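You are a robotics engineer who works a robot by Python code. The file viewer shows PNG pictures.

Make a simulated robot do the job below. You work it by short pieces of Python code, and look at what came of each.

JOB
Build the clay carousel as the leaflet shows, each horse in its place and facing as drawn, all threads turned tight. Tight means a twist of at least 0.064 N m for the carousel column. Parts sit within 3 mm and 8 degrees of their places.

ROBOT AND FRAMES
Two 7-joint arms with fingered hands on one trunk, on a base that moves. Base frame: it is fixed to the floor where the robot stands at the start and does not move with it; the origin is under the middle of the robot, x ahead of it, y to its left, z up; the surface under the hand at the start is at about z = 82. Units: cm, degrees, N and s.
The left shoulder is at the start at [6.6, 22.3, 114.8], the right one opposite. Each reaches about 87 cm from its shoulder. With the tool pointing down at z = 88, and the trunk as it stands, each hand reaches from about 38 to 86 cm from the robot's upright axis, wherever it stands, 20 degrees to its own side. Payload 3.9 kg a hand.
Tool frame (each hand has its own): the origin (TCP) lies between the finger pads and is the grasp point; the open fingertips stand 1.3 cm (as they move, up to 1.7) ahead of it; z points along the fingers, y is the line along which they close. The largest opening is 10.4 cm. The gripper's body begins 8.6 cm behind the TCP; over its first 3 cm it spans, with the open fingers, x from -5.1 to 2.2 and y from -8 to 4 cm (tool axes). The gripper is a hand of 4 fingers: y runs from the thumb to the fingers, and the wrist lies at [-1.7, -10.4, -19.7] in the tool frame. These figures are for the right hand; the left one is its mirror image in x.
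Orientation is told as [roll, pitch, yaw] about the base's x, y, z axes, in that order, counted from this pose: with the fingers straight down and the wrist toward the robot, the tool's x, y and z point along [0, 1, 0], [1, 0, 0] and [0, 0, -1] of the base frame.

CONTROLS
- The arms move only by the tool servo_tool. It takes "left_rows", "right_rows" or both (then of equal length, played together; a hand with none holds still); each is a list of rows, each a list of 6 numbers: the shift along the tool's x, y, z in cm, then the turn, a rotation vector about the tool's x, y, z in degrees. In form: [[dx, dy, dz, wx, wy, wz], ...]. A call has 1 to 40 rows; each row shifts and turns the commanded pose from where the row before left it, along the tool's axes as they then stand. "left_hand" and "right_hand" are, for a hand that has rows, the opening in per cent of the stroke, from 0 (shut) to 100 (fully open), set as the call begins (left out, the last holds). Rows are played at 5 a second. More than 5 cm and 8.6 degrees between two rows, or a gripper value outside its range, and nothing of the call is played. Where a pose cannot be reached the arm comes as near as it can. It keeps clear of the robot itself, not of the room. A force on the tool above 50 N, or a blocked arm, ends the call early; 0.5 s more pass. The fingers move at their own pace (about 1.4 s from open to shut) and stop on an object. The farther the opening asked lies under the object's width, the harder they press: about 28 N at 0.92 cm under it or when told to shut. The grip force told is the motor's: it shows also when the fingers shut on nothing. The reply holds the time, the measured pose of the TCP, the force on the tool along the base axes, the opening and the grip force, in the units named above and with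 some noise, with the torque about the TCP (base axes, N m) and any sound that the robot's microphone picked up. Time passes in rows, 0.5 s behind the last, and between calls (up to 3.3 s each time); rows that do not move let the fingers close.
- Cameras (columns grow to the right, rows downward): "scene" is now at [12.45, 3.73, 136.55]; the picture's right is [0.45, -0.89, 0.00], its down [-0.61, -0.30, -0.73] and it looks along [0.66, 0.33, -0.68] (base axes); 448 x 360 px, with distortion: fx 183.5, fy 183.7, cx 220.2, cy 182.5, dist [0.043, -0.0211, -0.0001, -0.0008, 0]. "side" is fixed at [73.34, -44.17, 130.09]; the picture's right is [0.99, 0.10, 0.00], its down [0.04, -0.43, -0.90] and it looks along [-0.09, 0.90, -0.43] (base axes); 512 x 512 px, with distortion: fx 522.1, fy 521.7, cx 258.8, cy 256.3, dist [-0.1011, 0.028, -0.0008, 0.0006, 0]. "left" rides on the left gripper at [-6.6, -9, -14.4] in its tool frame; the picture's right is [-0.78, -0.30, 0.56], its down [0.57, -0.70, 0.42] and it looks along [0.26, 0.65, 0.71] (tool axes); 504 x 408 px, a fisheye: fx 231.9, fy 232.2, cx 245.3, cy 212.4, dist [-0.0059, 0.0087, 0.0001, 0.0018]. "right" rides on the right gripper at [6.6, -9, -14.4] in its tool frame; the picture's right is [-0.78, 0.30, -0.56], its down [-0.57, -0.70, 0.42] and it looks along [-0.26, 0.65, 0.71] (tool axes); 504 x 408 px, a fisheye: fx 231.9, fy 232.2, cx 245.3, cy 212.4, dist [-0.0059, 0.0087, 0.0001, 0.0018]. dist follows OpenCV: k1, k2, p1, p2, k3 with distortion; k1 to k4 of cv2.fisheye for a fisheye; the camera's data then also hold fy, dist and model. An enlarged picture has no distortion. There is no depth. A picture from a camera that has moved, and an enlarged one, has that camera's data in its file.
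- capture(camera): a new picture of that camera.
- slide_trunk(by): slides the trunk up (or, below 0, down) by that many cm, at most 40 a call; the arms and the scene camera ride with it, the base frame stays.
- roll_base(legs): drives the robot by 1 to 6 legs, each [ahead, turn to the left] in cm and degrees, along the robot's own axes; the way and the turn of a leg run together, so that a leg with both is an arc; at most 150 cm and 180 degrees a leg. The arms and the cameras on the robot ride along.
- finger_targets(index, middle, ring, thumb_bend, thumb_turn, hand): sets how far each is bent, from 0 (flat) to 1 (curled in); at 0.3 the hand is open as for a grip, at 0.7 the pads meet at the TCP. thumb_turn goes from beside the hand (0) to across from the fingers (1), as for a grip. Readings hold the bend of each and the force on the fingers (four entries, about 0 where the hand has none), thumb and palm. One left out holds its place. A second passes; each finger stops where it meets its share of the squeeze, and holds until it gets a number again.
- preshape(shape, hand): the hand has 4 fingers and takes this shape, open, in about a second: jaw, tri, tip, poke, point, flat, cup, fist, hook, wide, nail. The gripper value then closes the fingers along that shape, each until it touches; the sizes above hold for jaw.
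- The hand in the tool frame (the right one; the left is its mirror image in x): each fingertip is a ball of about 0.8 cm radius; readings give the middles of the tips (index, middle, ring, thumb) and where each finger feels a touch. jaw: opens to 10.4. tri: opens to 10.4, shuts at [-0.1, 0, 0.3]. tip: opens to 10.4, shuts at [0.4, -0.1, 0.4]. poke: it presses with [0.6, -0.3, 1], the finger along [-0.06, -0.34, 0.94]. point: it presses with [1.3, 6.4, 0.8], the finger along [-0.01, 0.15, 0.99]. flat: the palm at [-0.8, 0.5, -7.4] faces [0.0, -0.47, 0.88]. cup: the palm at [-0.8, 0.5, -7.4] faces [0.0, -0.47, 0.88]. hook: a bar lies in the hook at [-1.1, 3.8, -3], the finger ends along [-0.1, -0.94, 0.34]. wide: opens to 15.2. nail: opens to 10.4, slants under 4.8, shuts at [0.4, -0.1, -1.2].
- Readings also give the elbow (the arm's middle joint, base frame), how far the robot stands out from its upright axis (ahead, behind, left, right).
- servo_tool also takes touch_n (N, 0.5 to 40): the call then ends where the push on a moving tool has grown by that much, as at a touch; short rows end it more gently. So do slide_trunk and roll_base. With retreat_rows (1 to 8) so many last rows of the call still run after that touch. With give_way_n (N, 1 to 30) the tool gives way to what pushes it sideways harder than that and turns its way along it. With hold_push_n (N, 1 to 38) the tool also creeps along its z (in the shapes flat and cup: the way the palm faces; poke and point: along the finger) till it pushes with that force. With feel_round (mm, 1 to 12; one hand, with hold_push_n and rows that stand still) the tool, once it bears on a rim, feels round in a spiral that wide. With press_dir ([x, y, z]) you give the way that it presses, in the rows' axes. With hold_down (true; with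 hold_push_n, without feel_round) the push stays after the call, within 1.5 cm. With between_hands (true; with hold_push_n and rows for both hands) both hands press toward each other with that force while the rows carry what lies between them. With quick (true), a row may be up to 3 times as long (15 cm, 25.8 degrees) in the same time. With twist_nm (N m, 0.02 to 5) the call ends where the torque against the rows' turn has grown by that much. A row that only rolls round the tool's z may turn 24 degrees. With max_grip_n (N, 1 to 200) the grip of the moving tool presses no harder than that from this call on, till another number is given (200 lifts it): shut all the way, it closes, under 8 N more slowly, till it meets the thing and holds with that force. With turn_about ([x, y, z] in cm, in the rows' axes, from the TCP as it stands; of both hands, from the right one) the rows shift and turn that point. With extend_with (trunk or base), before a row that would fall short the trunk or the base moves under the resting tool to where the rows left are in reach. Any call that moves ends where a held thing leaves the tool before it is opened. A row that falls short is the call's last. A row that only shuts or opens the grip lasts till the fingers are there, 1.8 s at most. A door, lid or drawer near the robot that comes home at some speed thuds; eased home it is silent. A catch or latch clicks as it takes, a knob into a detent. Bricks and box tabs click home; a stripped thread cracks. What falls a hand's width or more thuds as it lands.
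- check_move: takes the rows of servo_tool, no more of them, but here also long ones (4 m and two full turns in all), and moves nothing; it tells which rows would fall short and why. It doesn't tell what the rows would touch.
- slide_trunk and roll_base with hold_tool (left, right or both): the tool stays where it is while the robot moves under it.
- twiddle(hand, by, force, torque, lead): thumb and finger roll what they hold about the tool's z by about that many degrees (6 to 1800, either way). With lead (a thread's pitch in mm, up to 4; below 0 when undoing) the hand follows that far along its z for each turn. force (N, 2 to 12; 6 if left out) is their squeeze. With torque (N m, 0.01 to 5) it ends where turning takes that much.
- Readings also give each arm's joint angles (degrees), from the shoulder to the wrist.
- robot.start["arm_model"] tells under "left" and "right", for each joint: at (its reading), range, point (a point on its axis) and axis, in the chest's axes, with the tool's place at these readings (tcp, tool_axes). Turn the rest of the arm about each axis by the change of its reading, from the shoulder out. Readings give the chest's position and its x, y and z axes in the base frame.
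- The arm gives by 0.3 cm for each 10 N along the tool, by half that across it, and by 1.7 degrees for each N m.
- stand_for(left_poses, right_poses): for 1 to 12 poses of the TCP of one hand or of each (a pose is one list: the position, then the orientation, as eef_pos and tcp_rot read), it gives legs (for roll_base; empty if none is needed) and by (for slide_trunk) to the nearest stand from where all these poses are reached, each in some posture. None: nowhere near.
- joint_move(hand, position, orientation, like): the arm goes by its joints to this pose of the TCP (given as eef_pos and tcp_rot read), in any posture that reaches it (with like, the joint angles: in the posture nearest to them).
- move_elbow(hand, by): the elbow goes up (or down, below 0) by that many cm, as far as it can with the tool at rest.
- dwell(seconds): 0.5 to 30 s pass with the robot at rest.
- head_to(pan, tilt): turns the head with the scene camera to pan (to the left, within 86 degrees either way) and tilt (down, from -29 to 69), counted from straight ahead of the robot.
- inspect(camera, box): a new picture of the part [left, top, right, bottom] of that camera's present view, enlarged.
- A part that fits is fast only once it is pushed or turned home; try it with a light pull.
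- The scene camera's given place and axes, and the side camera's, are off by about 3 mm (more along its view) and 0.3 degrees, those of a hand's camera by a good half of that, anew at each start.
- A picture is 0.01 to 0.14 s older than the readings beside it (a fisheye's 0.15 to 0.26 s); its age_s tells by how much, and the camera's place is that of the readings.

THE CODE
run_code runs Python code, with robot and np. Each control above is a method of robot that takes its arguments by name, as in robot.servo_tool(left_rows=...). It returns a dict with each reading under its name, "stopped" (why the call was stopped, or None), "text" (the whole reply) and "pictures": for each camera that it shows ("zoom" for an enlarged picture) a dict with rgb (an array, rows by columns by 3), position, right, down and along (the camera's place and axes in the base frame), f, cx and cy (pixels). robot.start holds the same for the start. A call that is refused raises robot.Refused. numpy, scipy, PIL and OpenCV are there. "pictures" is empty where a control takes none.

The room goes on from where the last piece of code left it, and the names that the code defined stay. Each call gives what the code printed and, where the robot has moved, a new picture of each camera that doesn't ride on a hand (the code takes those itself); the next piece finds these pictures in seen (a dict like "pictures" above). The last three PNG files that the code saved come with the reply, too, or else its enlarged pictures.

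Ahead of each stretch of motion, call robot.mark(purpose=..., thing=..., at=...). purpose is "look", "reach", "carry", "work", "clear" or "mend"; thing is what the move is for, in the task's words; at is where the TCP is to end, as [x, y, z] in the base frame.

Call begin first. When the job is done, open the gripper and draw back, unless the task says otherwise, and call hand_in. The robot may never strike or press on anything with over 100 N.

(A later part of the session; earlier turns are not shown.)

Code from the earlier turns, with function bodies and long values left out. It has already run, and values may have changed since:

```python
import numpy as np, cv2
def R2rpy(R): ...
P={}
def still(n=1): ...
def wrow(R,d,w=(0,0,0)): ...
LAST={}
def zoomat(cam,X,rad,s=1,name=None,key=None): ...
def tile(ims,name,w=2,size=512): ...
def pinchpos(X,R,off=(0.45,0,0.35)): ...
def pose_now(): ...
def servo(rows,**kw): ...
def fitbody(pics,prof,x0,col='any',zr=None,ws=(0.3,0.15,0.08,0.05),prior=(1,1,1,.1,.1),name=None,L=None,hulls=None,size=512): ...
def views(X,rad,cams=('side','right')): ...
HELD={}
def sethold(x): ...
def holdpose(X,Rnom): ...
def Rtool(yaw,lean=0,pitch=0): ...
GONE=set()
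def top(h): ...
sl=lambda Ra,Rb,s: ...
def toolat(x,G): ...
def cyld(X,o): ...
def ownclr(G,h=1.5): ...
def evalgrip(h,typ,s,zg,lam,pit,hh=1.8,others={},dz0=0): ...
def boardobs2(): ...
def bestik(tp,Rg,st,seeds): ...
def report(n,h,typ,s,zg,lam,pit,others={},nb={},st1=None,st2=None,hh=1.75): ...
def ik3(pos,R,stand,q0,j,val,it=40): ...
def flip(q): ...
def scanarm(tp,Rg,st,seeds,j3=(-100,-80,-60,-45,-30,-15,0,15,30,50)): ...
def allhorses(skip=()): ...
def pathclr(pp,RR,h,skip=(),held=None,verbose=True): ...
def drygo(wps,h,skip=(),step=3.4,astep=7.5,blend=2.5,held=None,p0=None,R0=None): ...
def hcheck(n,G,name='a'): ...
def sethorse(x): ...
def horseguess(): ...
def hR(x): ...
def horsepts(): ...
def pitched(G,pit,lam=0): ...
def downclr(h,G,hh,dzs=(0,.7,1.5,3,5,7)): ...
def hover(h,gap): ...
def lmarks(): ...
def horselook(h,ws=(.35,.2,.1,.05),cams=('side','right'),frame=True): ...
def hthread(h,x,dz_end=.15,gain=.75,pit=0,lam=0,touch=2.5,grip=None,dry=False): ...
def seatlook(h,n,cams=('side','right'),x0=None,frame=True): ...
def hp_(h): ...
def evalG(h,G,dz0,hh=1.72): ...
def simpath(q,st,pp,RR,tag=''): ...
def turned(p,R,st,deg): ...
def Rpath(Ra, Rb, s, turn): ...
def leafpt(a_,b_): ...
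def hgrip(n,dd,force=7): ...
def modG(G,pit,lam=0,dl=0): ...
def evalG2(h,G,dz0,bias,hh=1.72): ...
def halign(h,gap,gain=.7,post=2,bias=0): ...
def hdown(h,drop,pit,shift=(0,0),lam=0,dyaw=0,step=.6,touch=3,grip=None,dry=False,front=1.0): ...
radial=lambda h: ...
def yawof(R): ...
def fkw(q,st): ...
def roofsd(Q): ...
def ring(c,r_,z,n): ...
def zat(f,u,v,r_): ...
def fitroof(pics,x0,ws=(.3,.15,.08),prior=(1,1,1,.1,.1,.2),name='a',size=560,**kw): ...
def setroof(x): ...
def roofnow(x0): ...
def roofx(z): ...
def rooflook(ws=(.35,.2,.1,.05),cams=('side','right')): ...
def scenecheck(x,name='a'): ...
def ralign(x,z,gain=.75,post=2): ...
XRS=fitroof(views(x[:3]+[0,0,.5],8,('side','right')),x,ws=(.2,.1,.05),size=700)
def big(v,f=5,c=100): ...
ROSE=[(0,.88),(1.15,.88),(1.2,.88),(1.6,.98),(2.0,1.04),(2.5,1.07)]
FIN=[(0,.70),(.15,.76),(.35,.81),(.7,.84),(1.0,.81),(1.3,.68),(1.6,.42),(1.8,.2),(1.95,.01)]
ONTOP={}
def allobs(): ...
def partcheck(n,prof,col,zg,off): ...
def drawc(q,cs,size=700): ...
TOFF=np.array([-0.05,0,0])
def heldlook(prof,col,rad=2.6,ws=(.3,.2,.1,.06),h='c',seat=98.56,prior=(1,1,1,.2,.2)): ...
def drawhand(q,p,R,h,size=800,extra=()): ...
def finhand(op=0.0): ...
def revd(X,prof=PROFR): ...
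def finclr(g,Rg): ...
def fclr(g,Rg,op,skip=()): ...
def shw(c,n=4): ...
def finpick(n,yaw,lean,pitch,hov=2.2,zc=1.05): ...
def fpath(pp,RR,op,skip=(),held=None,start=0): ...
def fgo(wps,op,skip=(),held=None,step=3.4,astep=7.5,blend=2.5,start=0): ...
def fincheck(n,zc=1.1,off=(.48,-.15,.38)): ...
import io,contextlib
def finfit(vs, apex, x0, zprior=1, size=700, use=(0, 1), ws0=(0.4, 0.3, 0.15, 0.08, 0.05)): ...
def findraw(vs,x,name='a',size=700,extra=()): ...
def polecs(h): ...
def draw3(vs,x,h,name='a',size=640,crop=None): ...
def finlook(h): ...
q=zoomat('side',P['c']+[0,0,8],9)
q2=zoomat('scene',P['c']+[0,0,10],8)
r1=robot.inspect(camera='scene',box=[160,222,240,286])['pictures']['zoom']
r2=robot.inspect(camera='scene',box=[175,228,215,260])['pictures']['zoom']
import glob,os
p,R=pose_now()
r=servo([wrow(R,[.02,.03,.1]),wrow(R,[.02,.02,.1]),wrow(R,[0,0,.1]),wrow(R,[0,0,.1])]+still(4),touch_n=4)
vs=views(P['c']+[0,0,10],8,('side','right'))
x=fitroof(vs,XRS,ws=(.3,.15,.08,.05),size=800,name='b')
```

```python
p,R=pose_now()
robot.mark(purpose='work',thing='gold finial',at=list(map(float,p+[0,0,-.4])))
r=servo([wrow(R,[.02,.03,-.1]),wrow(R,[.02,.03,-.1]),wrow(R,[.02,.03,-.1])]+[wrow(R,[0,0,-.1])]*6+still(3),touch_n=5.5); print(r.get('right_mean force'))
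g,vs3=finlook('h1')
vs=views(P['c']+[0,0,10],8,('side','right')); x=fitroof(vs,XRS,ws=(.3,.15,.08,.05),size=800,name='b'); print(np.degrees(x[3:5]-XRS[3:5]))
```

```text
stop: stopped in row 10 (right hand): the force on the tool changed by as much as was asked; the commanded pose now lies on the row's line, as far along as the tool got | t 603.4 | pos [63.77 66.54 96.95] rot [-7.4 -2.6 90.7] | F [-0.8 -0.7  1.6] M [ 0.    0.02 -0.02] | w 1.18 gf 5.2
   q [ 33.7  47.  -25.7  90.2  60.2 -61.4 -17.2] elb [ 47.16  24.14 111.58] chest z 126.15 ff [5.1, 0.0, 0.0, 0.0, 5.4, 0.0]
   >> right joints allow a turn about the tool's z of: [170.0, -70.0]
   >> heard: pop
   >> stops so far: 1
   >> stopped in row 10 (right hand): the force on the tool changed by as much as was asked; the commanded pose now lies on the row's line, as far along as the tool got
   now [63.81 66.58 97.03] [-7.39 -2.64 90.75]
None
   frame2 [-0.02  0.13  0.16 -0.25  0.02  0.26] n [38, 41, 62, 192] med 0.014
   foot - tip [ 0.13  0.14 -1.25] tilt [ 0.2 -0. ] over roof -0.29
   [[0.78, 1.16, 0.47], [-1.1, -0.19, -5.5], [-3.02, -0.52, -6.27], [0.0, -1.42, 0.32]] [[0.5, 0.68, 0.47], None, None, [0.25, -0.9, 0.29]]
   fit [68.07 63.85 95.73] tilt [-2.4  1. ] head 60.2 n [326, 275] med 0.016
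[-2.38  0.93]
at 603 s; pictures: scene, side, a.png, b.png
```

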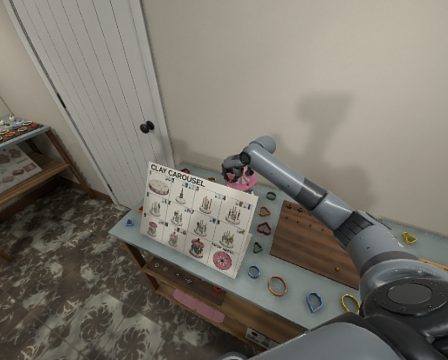

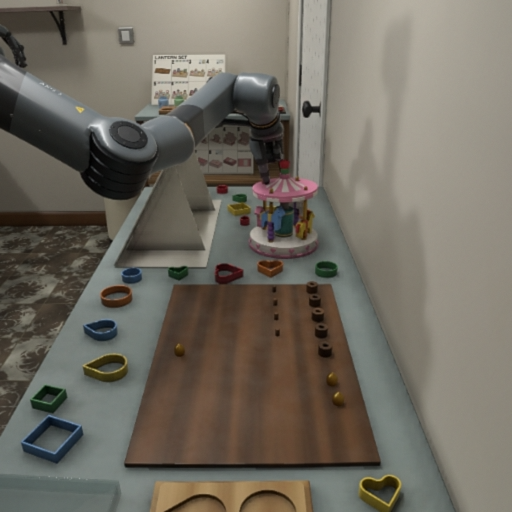

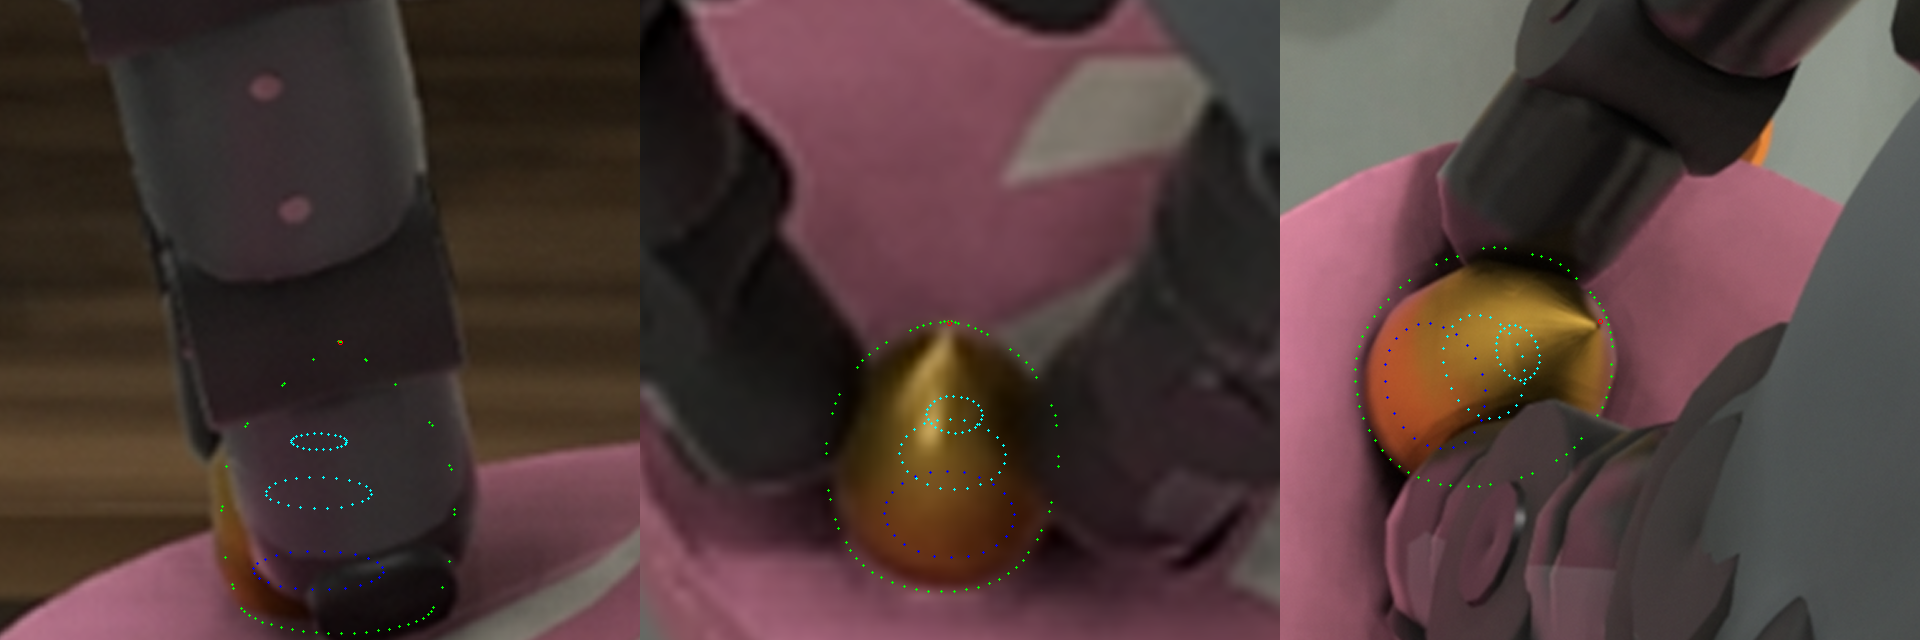

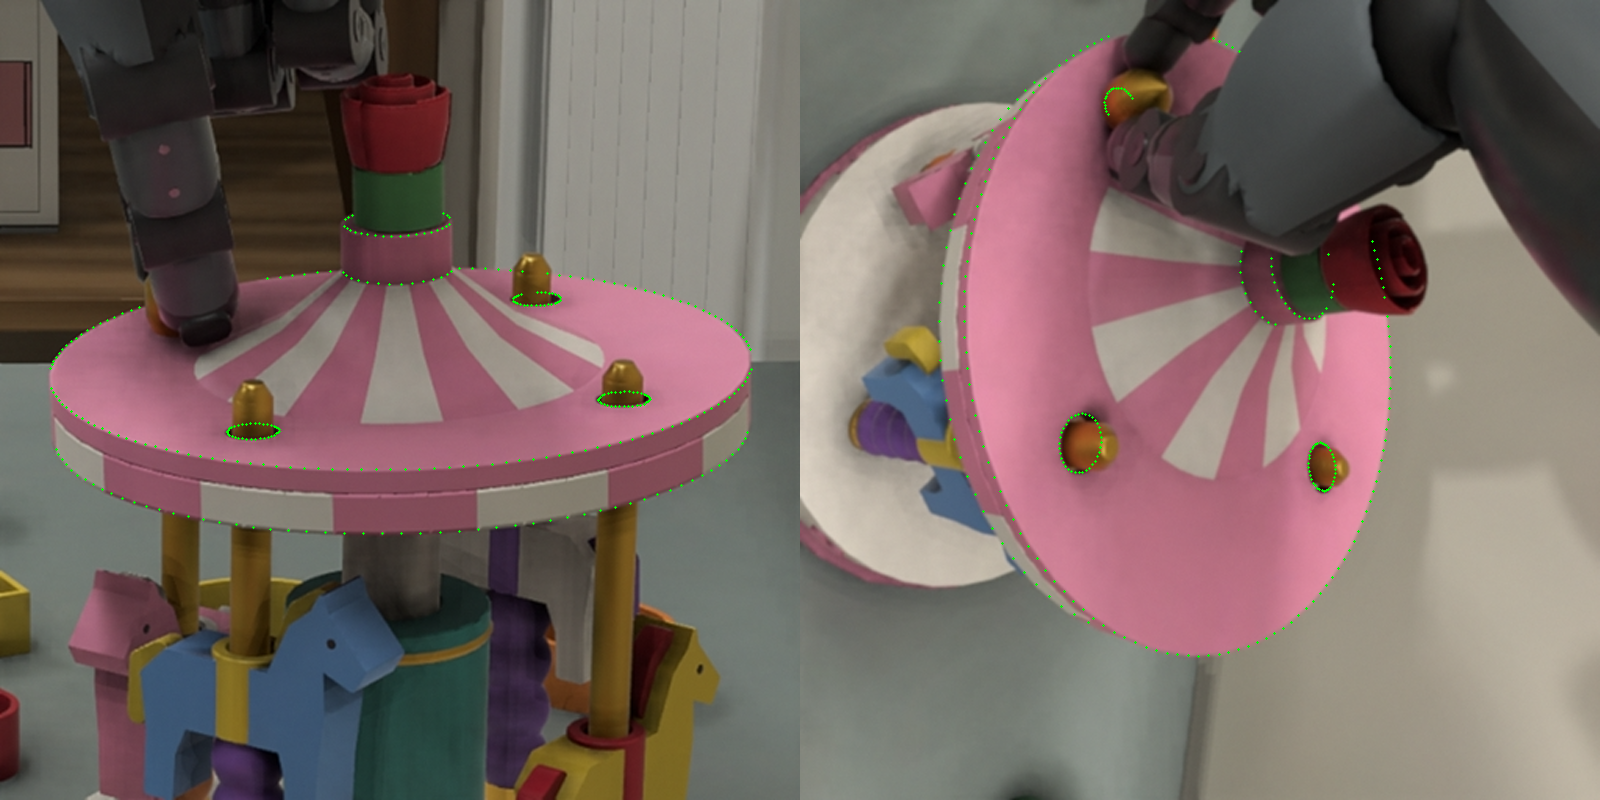

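```python
p,R=pose_now()
robot.mark(purpose='clear',thing='gold finial',at=list(map(float,p+[0,0,.3])))
r=servo([wrow(R,[-.04,-.05,.15]),wrow(R,[-.02,-.03,.15])])
r=servo(still(2),right_hand=21); print(r['right_fingertips'])
g,vs3=finlook('h1')
vs=views(P['c']+[0,0,10],8,('side','right')); x=fitroof(vs,XRS,ws=(.3,.15,.08,.05),size=800,name='b'); print(np.degrees(x[3:5]-XRS[3:5]))
vs=views(P['c']+[0,0,15.2],2.6); xr=fitbody(vs,ROSE,np.r_[68.03,63.82,98.72,0,0],'rose',ws=(.3,.15,.08,.05),prior=(1,1,1,.2,.2),name='c',size=700)
```

```text
stop: None | t 603.9 | pos [63.74 66.44 97.11] rot [-7.3 -2.7 90.7] | F [0.4 0.  0.6] M [0.   0.04 0.03] | w 1.18 gf 5.2
   q [ 33.4  47.3 -25.5  90.9  60.3 -61.6 -16.9] elb [ 46.51  24.31 111.57] chest z 126.16 ff [5.1, 0.0, 0.0, 0.0, 4.9, 0.0]
   >> right joints allow a turn about the tool's z of: [170.0, -70.0]
   >> stops so far: 1
   now [63.85 66.42 97.15] [-7.38 -2.62 90.71]
stop: None | t 605.5 | pos [63.76 66.43 97.12] rot [-7.3 -2.6 90.6] | F [ 0.6 -0.1  0.1] M [ 0.02  0.02 -0.01] | w 2.11 gf 0.1
   q [ 33.4  47.4 -25.5  90.9  60.3 -61.6 -16.9] elb [ 46.51  24.31 111.57] chest z 126.16 ff [0.1, 0.0, 0.0, 0.0, 0.1, 0.0]
   >> right joints allow a turn about the tool's z of: [170.0, -70.0]
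   >> stops so far: 1
   now [63.87 66.42 97.16] [-7.38 -2.56 90.65]
[[0.81, 1.83, 0.43], [-1.11, -0.32, -4.58], [-3.0, -0.69, -5.46], [-0.03, -1.94, 0.32]]
   frame2 [-0.07 -0.06  0.03 -0.14  0.1   0.35] n [46, 48, 59, 186] med 0.013
   foot - tip [ 0.07 -0.   -1.03] tilt [ 0.2 -0. ] over roof -0.07
   [[0.81, 1.83, 0.43], [-1.11, -0.32, -4.58], [-3.0, -0.69, -5.46], [-0.03, -1.94, 0.32]] None
   fit [68.09 63.83 95.69] tilt [0.  0.1] head 60.5 n [341, 281] med 0.016
[0.04 0.03]
   fit [68.04 63.79 98.65] tilt [-0.17 -1.06] [] sd [0.01 0.02 0.01] [0.45 0.62] n [273, 182] grow [0.02 0.  ] med 0.01
at 606 s; pictures: scene, side, a.png, b.png, c.png
```

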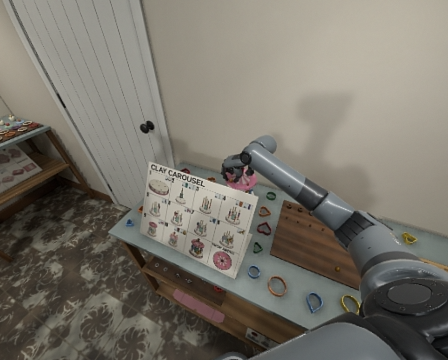

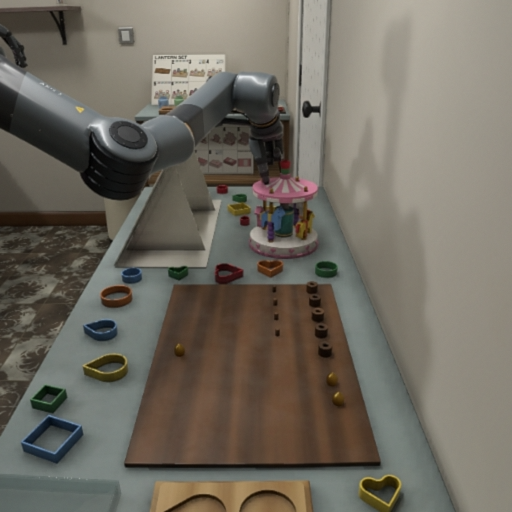

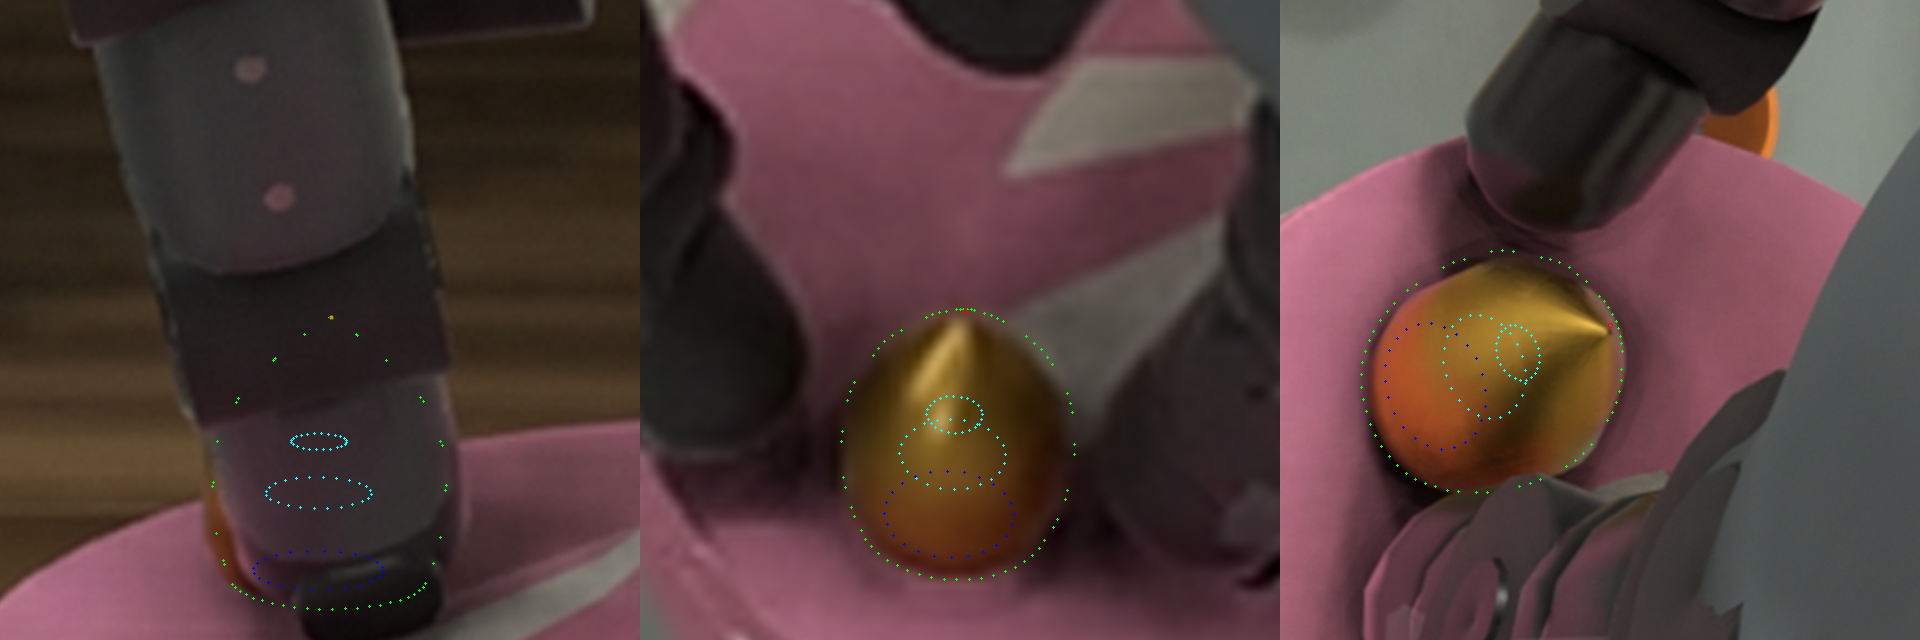

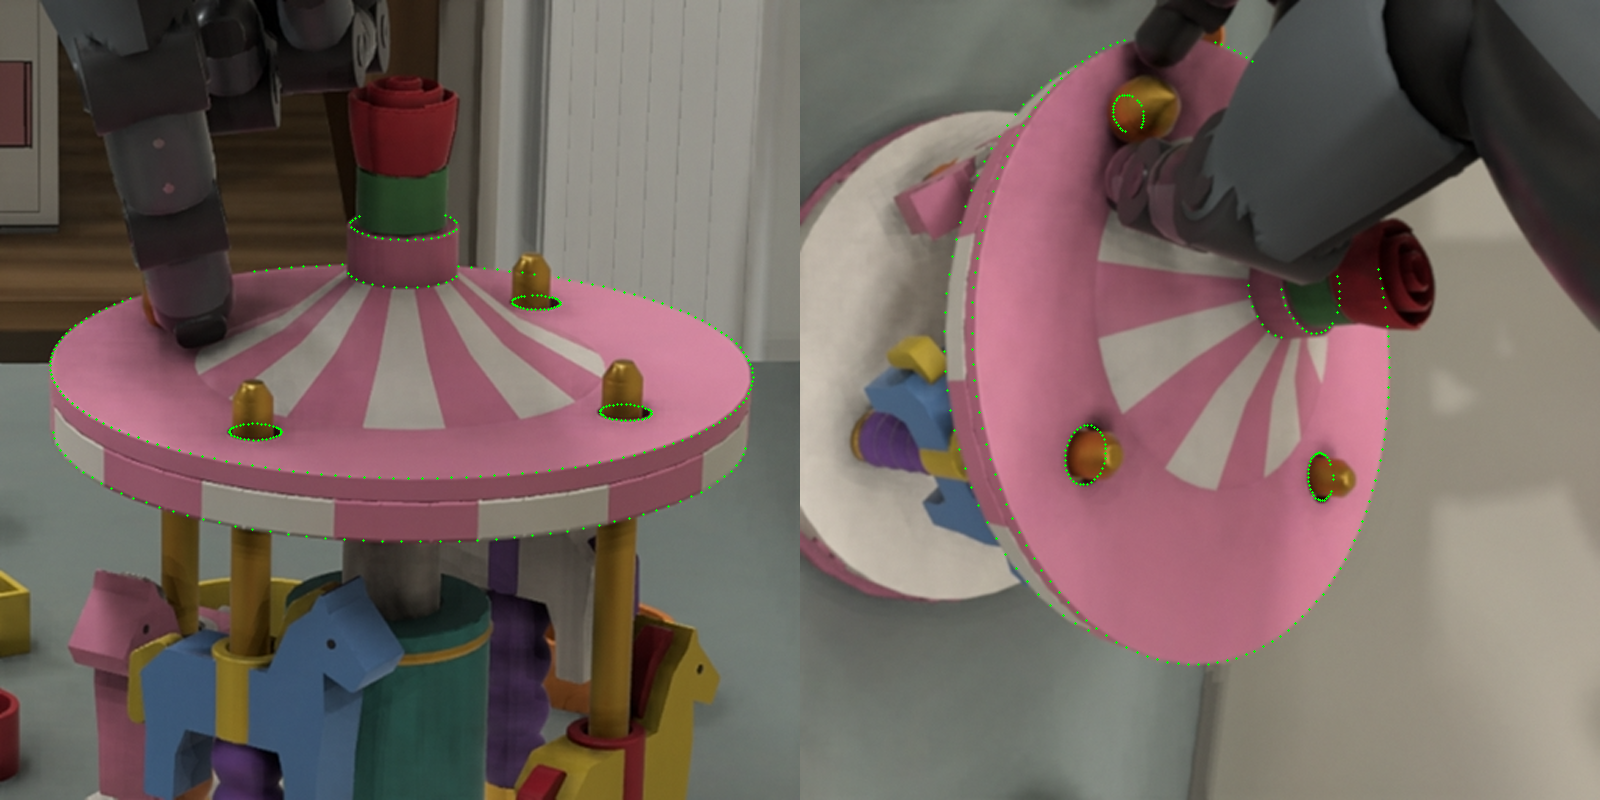

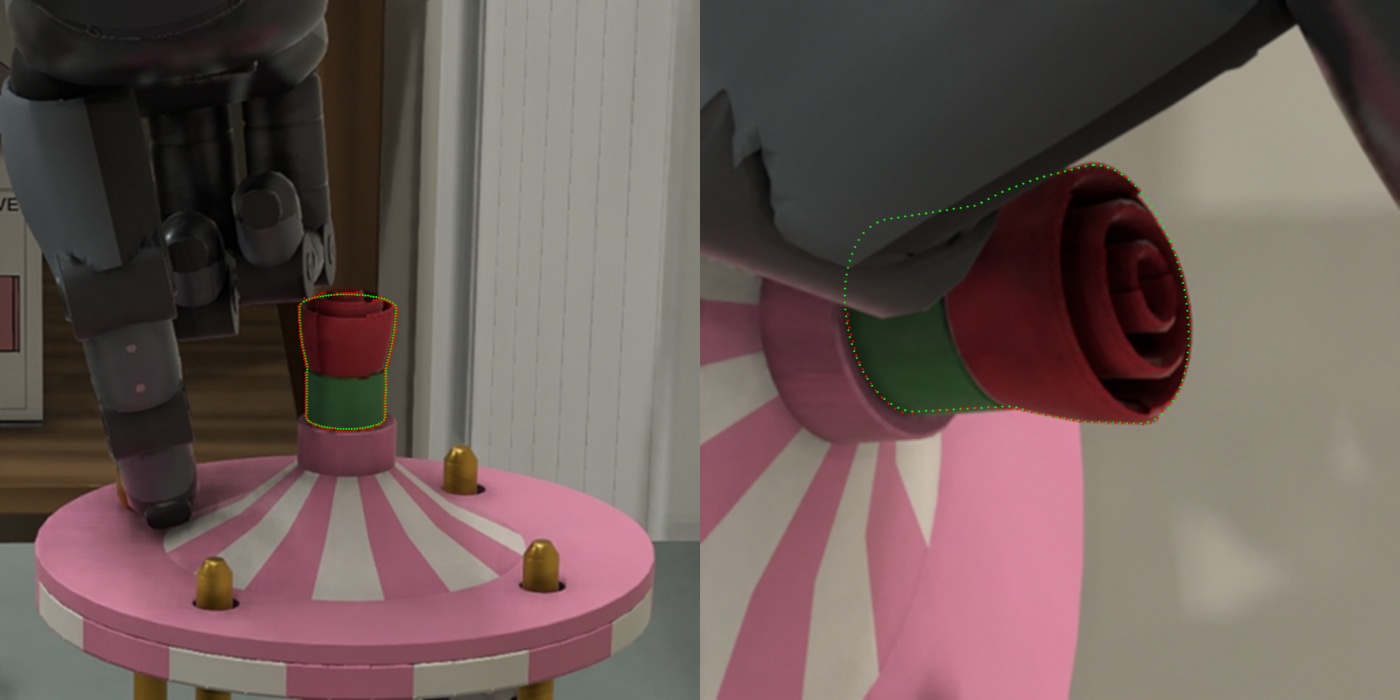

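```python
ONTOP['fin_h1']=(P['h1'],.85,95.68,97.65)
FOFF=np.array([.4,-.15,.37])
for yaw in (120,125,130,135,140):
    for lean in (-10,-14,-18):
        Rg=Rtool(yaw,lean,-5); g=pinchpos(P['h4']*[1,1,0]+TOFF+[0,0,95.68+.25+1.05],Rg,FOFF)
        print(yaw,lean,shw(fclr(g,Rg,0,('h4',)),2),shw(fclr(g,Rg,.55,('h4',)),3))
p,R=pose_now()
g,gh,Rg=finpick('finB',95,-17,-5.5,hov=2.4,zc=1.05)
wps=[(p+[0,0,1.2],R),(p+[-.6,0,4.2],R),(np.array([60.5,56,102]),R),(np.array([58,40,96]),sl(R,Rg,.6)),(gh+[.2,1.5,3.5],Rg),(gh,Rg)]
rows,pp,RR=fgo(wps,.6,('finB',),blend=1.5,start=2); print(np.round(pp,1))
```

```text
120 -10 {'roof/rose body': -0.28, 'roof tips': 0.27} {'roof/rose body': -0.36, 'roof tips': 0.22, 'fin_h1': 3.55}
120 -14 {'roof/rose body': 0.09, 'roof tips': 0.31} {'roof/rose body': -0.02, 'roof tips': 0.26, 'fin_h1': 3.59}
120 -18 {'roof tips': 0.35, 'roof/rose body': 0.45} {'roof tips': 0.3, 'roof/rose body': 0.34, 'fin_h1': 3.64}
125 -10 {'roof/rose body': -0.13, 'roof tips': 0.27} {'roof/rose body': -0.21, 'roof tips': 0.22, 'fin_h1': 3.72}
125 -14 {'roof/rose body': 0.24, 'roof tips': 0.31} {'roof/rose body': 0.14, 'roof tips': 0.26, 'fin_h1': 3.77}
125 -18 {'roof tips': 0.35, 'roof/rose body': 0.61} {'roof tips': 0.3, 'roof/rose body': 0.51, 'fin_h1': 3.83}
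130 -10 {'roof/rose body': 0.07, 'roof tips': 0.27} {'roof/rose body': 0.01, 'roof tips': 0.22, 'fin_h1': 3.9}
130 -14 {'roof tips': 0.31, 'roof/rose body': 0.43} {'roof tips': 0.26, 'roof/rose body': 0.35, 'fin_h1': 3.97}
130 -18 {'roof tips': 0.35, 'roof/rose body': 0.8} {'roof tips': 0.3, 'roof/rose body': 0.7, 'fin_h1': 4.03}
135 -10 {'roof tips': 0.27, 'roof/rose body': 0.31} {'roof tips': 0.22, 'roof/rose body': 0.25, 'fin_h1': 3.99}
135 -14 {'roof tips': 0.31, 'roof/rose body': 0.65} {'roof tips': 0.26, 'roof/rose body': 0.58, 'fin_h1': 4.17}
135 -18 {'roof tips': 0.35, 'roof/rose body': 1.01} {'roof tips': 0.3, 'roof/rose body': 0.92, 'fin_h1': 4.24}
140 -10 {'roof tips': 0.27, 'roof/rose body': 0.5} {'roof tips': 0.22, 'roof/rose body': 0.44, 'fin_h1': 3.87}
140 -14 {'roof tips': 0.31, 'roof/rose body': 0.87} {'roof tips': 0.26, 'roof/rose body': 0.79, 'fin_h1': 4.09}
140 -18 {'roof tips': 0.35, 'roof/rose body': 1.24} {'roof tips': 0.3, 'roof/rose body': 1.15, 'fin_h1': 4.31}
   clear {'fin_h1': 2.14, 'board': 2.44, 'roof tips': 2.75, 'roof/rose body': 2.76, 'h1': 3.25}
   sim: leaflet arm 4.9 (cam) hand 5.0 wall 15.1 margin 12 [-53.  39.  34. 120.  95. -56. -85.] elb [ 20.  -4. 114.]
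   19 rows; every row is in reach
[[ 63.9  66.4  97.1]
 [ 63.8  66.4  98.2]
 [ 63.3  66.1 100.9]
 [ 62.5  63.4 101.5]
 [ 61.6  60.2 101.7]
 [ 60.8  57.1 101.9]
 [ 60.2  54.  101.3]
 [ 59.7  51.  100.1]
 [ 59.3  48.   99. ]
 [ 58.8  45.   97.9]
 [ 58.3  42.   96.7]
 [ 57.9  38.9  95.7]
 [ 57.4  35.8  94.8]
 [ 57.   32.8  93.8]
 [ 56.6  29.7  92.9]
 [ 56.1  26.6  92. ]
 [ 55.7  23.5  91.1]
 [ 55.4  20.9  89.6]
 [ 55.2  19.9  87.6]
 [ 55.2  19.6  86.9]]
at 606 s; pictures: scene, side
```

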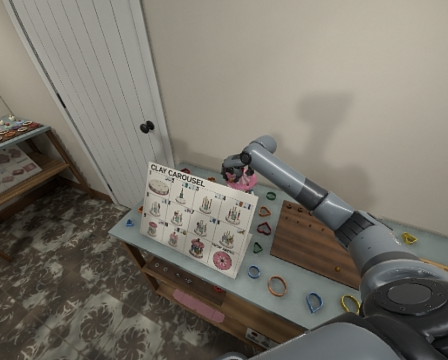

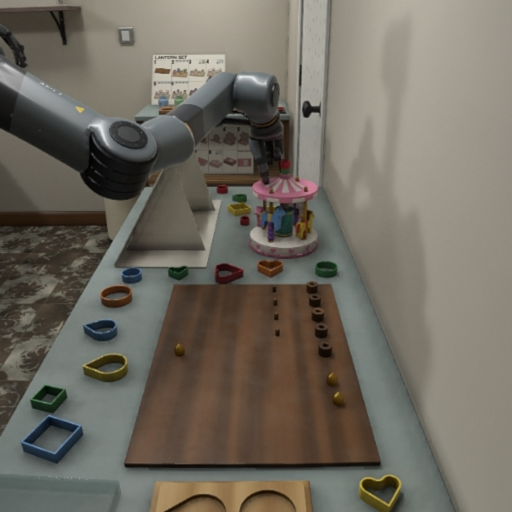

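```python
p,R=pose_now()
g,gh,Rg=finpick('finB',97,-15,-5,hov=2.4,zc=1.05)
wps=[(p+[-.1,0,1.2],R),(p+[-.4,0,4.4],R),(np.array([62.5,56,102]),R),(np.array([61,41,96.5]),sl(R,Rg,.5)),(gh+[.3,1.5,3.5],Rg),(gh,Rg)]
rows,pp,RR=fgo(wps,.6,('finB',),blend=1.5,start=2)
robot.mark(purpose='reach',thing='gold finial',at=list(map(float,g)))
r=servo(rows+still(2),right_hand=27)
d,d2=fincheck('finB',zc=1.05)
```

```text
clear {'fin_h1': 2.22, 'board': 2.44, 'roof tips': 2.53, 'roof/rose body': 2.59, 'h1': 3.32}
   sim: leaflet arm 4.9 (cam) hand 7.5 wall 15.1 margin 14 [-51.  40.  35. 119.  95. -60. -84.] elb [ 21.  -3. 113.]
   19 rows; every row is in reach
stop: None | t 609.8 | pos [55.36 19.76 86.62] rot [-15.2  -4.6  98.8] | F [0.  0.  0.2] M [-0.01 -0.02  0.01] | w 2.7 gf 0.1
   q [-50.3  39.1  34.6 118.2  94.7 -61.2 -84.9] elb [ 20.74  -3.09 112.87] chest z 126.16 ff [0.0, 0.0, 0.0, 0.0, 0.0, 0.1]
   >> right joints allow a turn about the tool's z of: [80.0, -280.0]
   >> stops so far: 1
   now [55.4  19.77 86.71] [-15.21  -4.72  98.77]
   fit [54.98 19.57 82.9 ] tilt [-0.  0.] [] sd [0.01 0.01 0.  ] [0.06 0.06] n [243] grow [-0.02] med 0.008
   to go [-0.13 -0.04 -2.35] | by side [-0.2  -0.1  -2.26]
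at 610 s; pictures: scene, side, a.png
```

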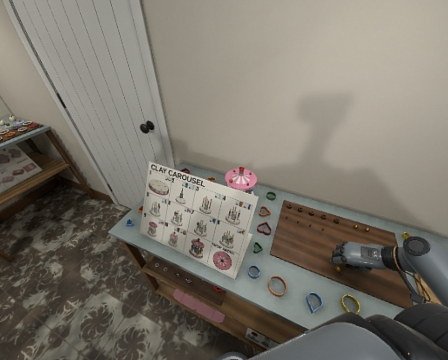

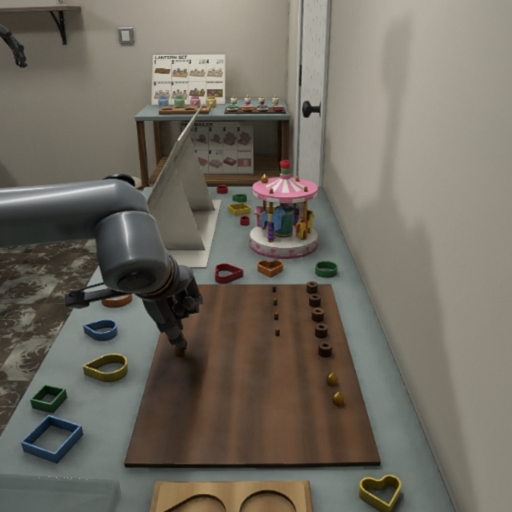

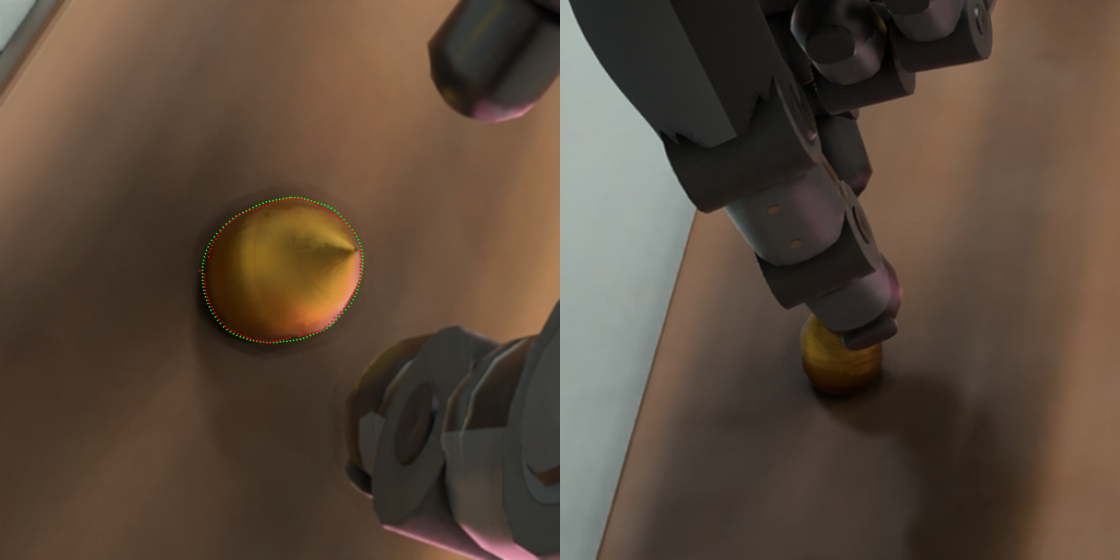

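```python
p,R=pose_now(); d=np.array([-0.13,-0.05,-2.28])
r=servo([wrow(R,d*[.5,.5,.45]),wrow(R,d*[.3,.3,.35]),wrow(R,d*[0,0,.2])]+still(2))
d,d2=fincheck('finB',zc=1.05)
```

```text
stop: None | t 610.9 | pos [55.18 19.8  84.46] rot [-15.2  -4.6  98.8] | F [ 0.4 -0.4  0.1] M [0.   0.02 0.  ] | w 2.7 gf 0.1
   q [-48.8  38.3  31.7 115.8  93.3 -59.9 -86.8] elb [ 20.91  -2.48 112.16] chest z 126.16 ff [0.0, 0.1, 0.1, 0.0, 0.2, 0.1]
   >> right joints allow a turn about the tool's z of: [80.0, -200.0]
   >> stops so far: 1
   now [55.21 19.81 84.4 ] [-15.22  -4.61  98.77]
   fit [54.76 19.33 82.9 ] tilt [-0.  0.] [] sd [0.01 0.01 0.  ] [0.06 0.06] n [254] grow [-0.03] med 0.008
   to go [-0.13 -0.32  0.11] | by side [ 0.   -0.14  0.05]
at 611 s; pictures: scene, side, a.png
```

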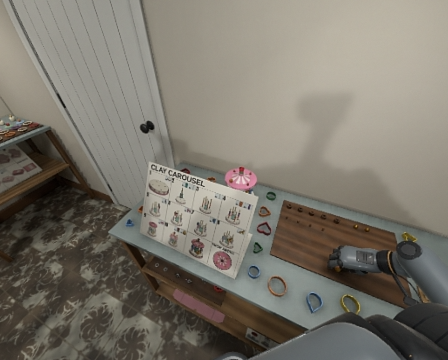

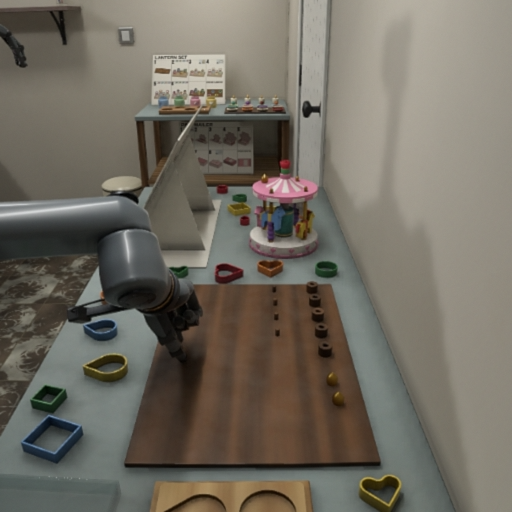

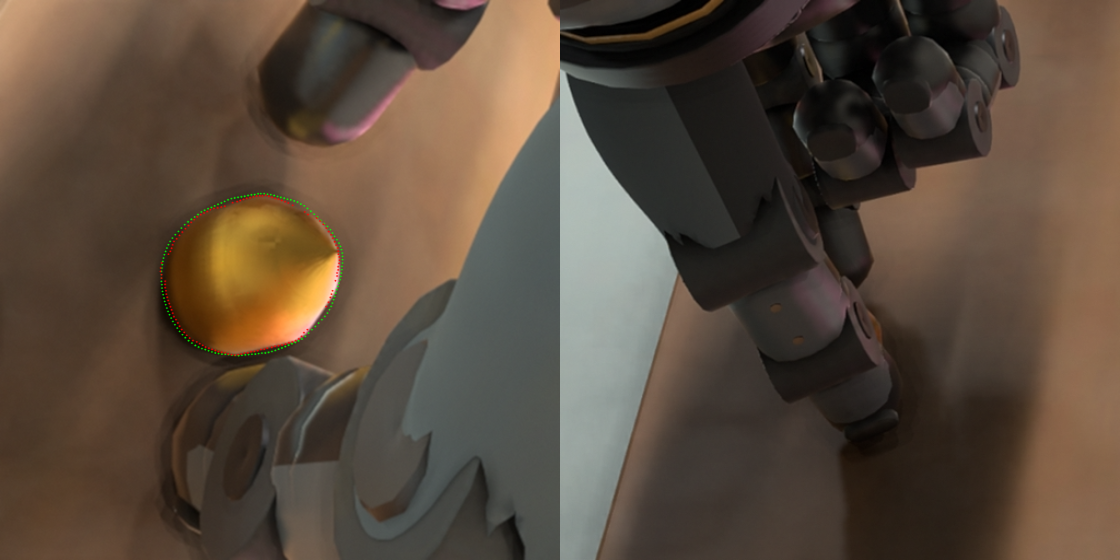

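```python
def fincheckN(n,N=4,zc=1.05):
    L=[]
    for i in range(N):
        with contextlib.redirect_stdout(io.StringIO()): L.append(np.r_[fincheck(n,zc)])
    L=np.array(L); print(L.round(2)); print('mean',L.mean(0).round(2)); return L.mean(0)
m=fincheckN('finB')
```

```text
[[-0.13 -0.32  0.11  0.   -0.14  0.05]
 [-0.13 -0.32  0.11  0.   -0.14  0.05]
 [-0.13 -0.32  0.11  0.   -0.14  0.05]
 [-0.13 -0.32  0.11  0.   -0.14  0.05]]
mean [-0.13 -0.32  0.11  0.   -0.14  0.05]
at 611 s; pictures: a.png
```

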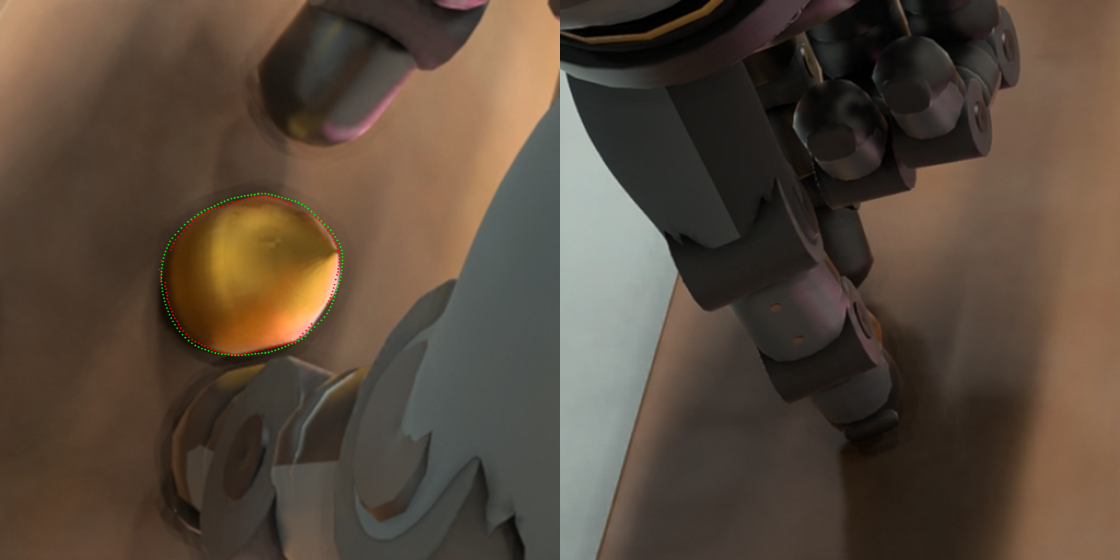

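```python
p,R=pose_now()
r=servo([wrow(R,[-.04,-.14,-.02])]); r=servo(still(5),right_hand=0,max_grip_n=5); print(r['right_fingertips'],r.get('right_touch'))
def finhold():
    # upright guess from the touch points, drawn over the pictures
    p,R=pose_now(); t=LAST['r']['right_touch']; m=(np.array(t[0])+np.array(t[3]))/2; X=p+R@m
    x0=np.r_[X[:2],82.9,0,0]; vs=views(x0[:3]+[0,0,1],2.2)
    x=fitbody([vs[1]],FIN,x0,'gold',ws=(.3,.15,.08,.05),prior=(1,1,.003,.001,.001),name='a',size=700); print('   touch mid',X.round(2)); findraw(vs,x); sethold(x); return x,vs
x,vs=finhold()
```

```text
stop: None | t 611.5 | pos [55.14 19.58 84.46] rot [-15.2  -4.6  98.8] | F [ 0.  -0.4 -0.4] M [-0.02 -0.02  0.01] | w 2.7 gf 0.1
   q [-49.2  38.2  31.9 116.2  93.3 -59.9 -86.8] elb [ 20.89  -2.87 112.11] chest z 126.16 ff [0.1, 0.1, 0.0, 0.0, 0.0, 0.1]
   >> right joints allow a turn about the tool's z of: [80.0, -200.0]
   >> stops so far: 1
   now [55.11 19.66 84.52] [-15.23  -4.65  98.71]
stop: None | t 613.6 | pos [55.14 19.58 84.45] rot [-15.2  -4.6  98.8] | F [ 0.7  0.5 -0.6] M [ 0.02  0.01 -0.01] | w 1.1 gf 4.8
   q [-49.1  38.2  31.9 116.1  93.3 -59.9 -86.8] elb [ 20.89  -2.87 112.11] chest z 126.16 ff [4.4, 0.0, 0.0, 0.0, 4.5, 0.0]
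   >> right joints allow a turn about the tool's z of: [80.0, -200.0]
   >> stops so far: 1
   now [55.12 19.66 84.51] [-15.22  -4.66  98.71]
[[0.8, 1.11, 0.32], [-1.11, -0.22, -5.47], [-2.98, -0.57, -6.21], [-0.07, -1.55, 0.28]] [[0.74, 0.55, 0.45], None, None, [0.08, -0.96, 0.43]]
   fit [54.93 19.67 82.9 ] tilt [ 0. -0.] [] sd [0.01 0.01 0.  ] [0.06 0.06] n [178] grow [-0.02] med 0.005
   touch mid [54.86 19.46 83.97]
   held at [ 0.6  -0.09  1.51] axis [-0.262, 0.081, -0.962]
at 614 s; pictures: scene, side, a.png
```

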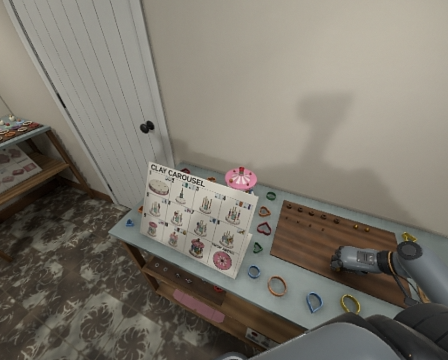

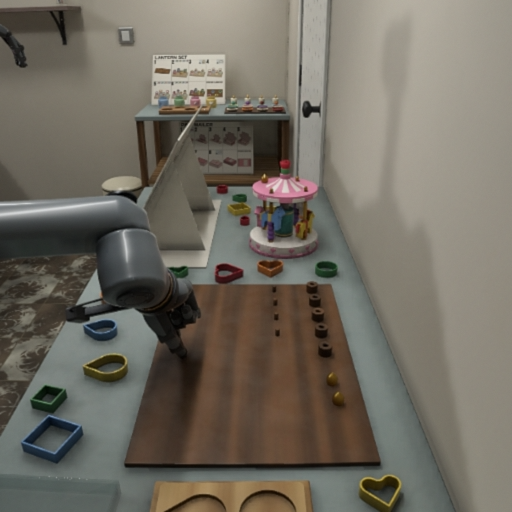

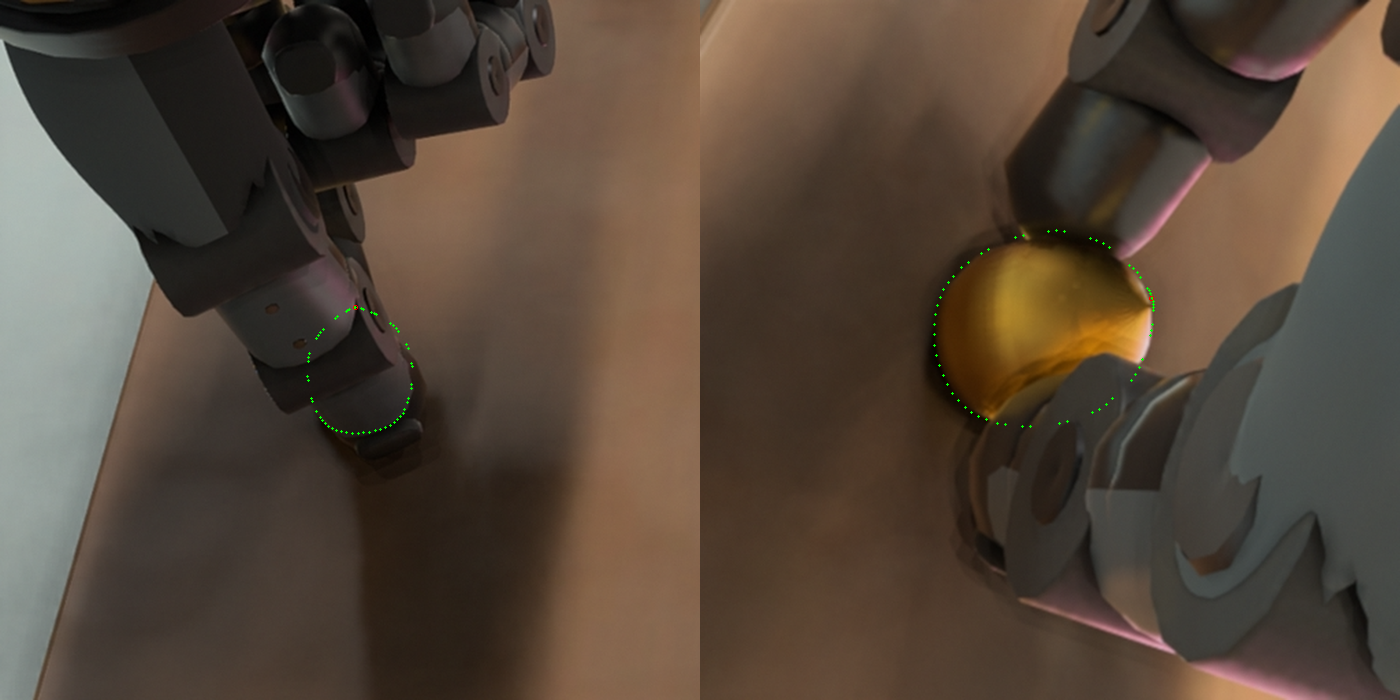

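```python
HELD['t']=np.array([.64,-.17,1.44]); GONE.add('finB')
p,R=pose_now()
tp,Rt=holdpose(top('h4')+TOFF+[0,0,.6],Rtool(140,-15,-5)); print(tp,R2rpy(Rt))
ts,_=holdpose(P['h4']*[1,1,0]+TOFF+[0,0,95.85],Rt); print('seat',shw(fclr(ts,Rt,0,('h4',))),shw(fclr(ts,Rt,.55,('h4',))))
wps=[(p+[0.2,0.3,4.5],R),(np.array([62,42,99]),sl(R,Rt,.65)),(tp+[-.8,-4,3.0],Rt),(tp+[-.2,-.6,2.2],Rt),(tp,Rt)]
rows,pp,RR=fgo(wps,0,('finB',),held=HELD['t'],blend=2,start=1); print(np.round(pp,1))
```

```text
[65.59 59.53 98.81] [-15.22  -4.66 141.31]
seat {'roof tips': 0.29, 'roof/rose body': 1.01, 'fin_h1': 4.31, 'h3': 5.01} {'roof tips': 0.24, 'roof/rose body': 0.92, 'fin_h1': 4.17, 'h3': 4.8}
   clear {'h4': 1.05, 'board': 1.26, 'HELD roof': 1.41, 'roof tips': 1.68, 'roof/rose body': 1.71}
   sim: leaflet arm 14.3 (fore) hand 9.3 wall 7.6 margin 15 [ 38.  53. -19.  75.  98. -83. -85.] elb [ 49.  24. 115.]
   17 rows; every row is in reach
[[ 55.1  19.7  84.5]
 [ 55.2  19.7  85.6]
 [ 55.4  20.2  88.4]
 [ 56.1  22.4  90.1]
 [ 56.9  25.3  91.4]
 [ 57.8  28.1  92.7]
 [ 58.7  31.   94. ]
 [ 59.5  33.8  95.3]
 [ 60.4  36.7  96.6]
 [ 61.2  39.5  97.9]
 [ 62.1  42.4  99. ]
 [ 62.7  45.6  99.7]
 [ 63.4  48.7 100.4]
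 [ 64.   51.8 101. ]
 [ 64.7  55.  101.6]
 [ 65.2  58.1 101. ]
 [ 65.5  59.3  99.5]
 [ 65.6  59.5  98.8]]
at 614 s; pictures: scene, side
```

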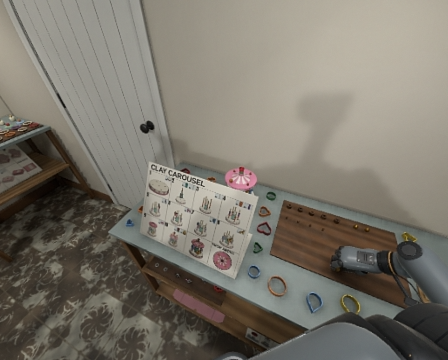

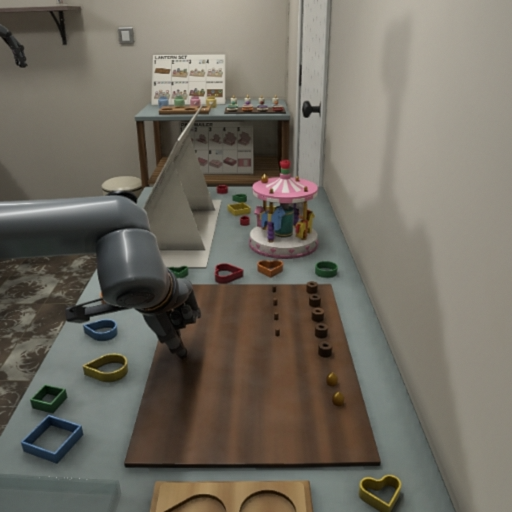

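```python
robot.mark(purpose='carry',thing='gold finial',at=list(map(float,tp)))
r=servo(rows+still(3))
g,vs3=finlook('h4')
```

```text
stop: None | t 617.7 | pos [65.99 59.33 98.97] rot [-15.3  -5.1 141.2] | F [ 0.3  0.1 -0.4] M [ 0.    0.04 -0.03] | w 1.19 gf 5.1
   q [ 37.7  51.7 -15.7  74.7  96.3 -84.5 -85.3] elb [ 48.41  23.96 114.57] chest z 126.18 ff [4.7, 0.0, 0.0, 0.0, 4.7, 0.0]
   >> right joints allow a turn about the tool's z of: [280.0, -110.0]
   >> stops so far: 1
   now [66.04 59.36 98.97] [-15.34  -5.1  141.22]
   frame2 [ 0.01 -0.1  -0.   -0.02  0.06  0.15] n [20, 57, 51, 205] med 0.01
   foot - tip [ 0.41 -0.14  0.8 ] tilt [ 0.3 -0.4] over roof 1.76
   [[0.8, 1.11, 0.32], [-1.11, -0.22, -5.47], [-3.01, -0.54, -6.24], [0.03, -1.47, 0.37]] [[0.67, 0.54, 0.33], None, None, [0.13, -0.8, 0.38]]
at 618 s; pictures: scene, side, a.png
```

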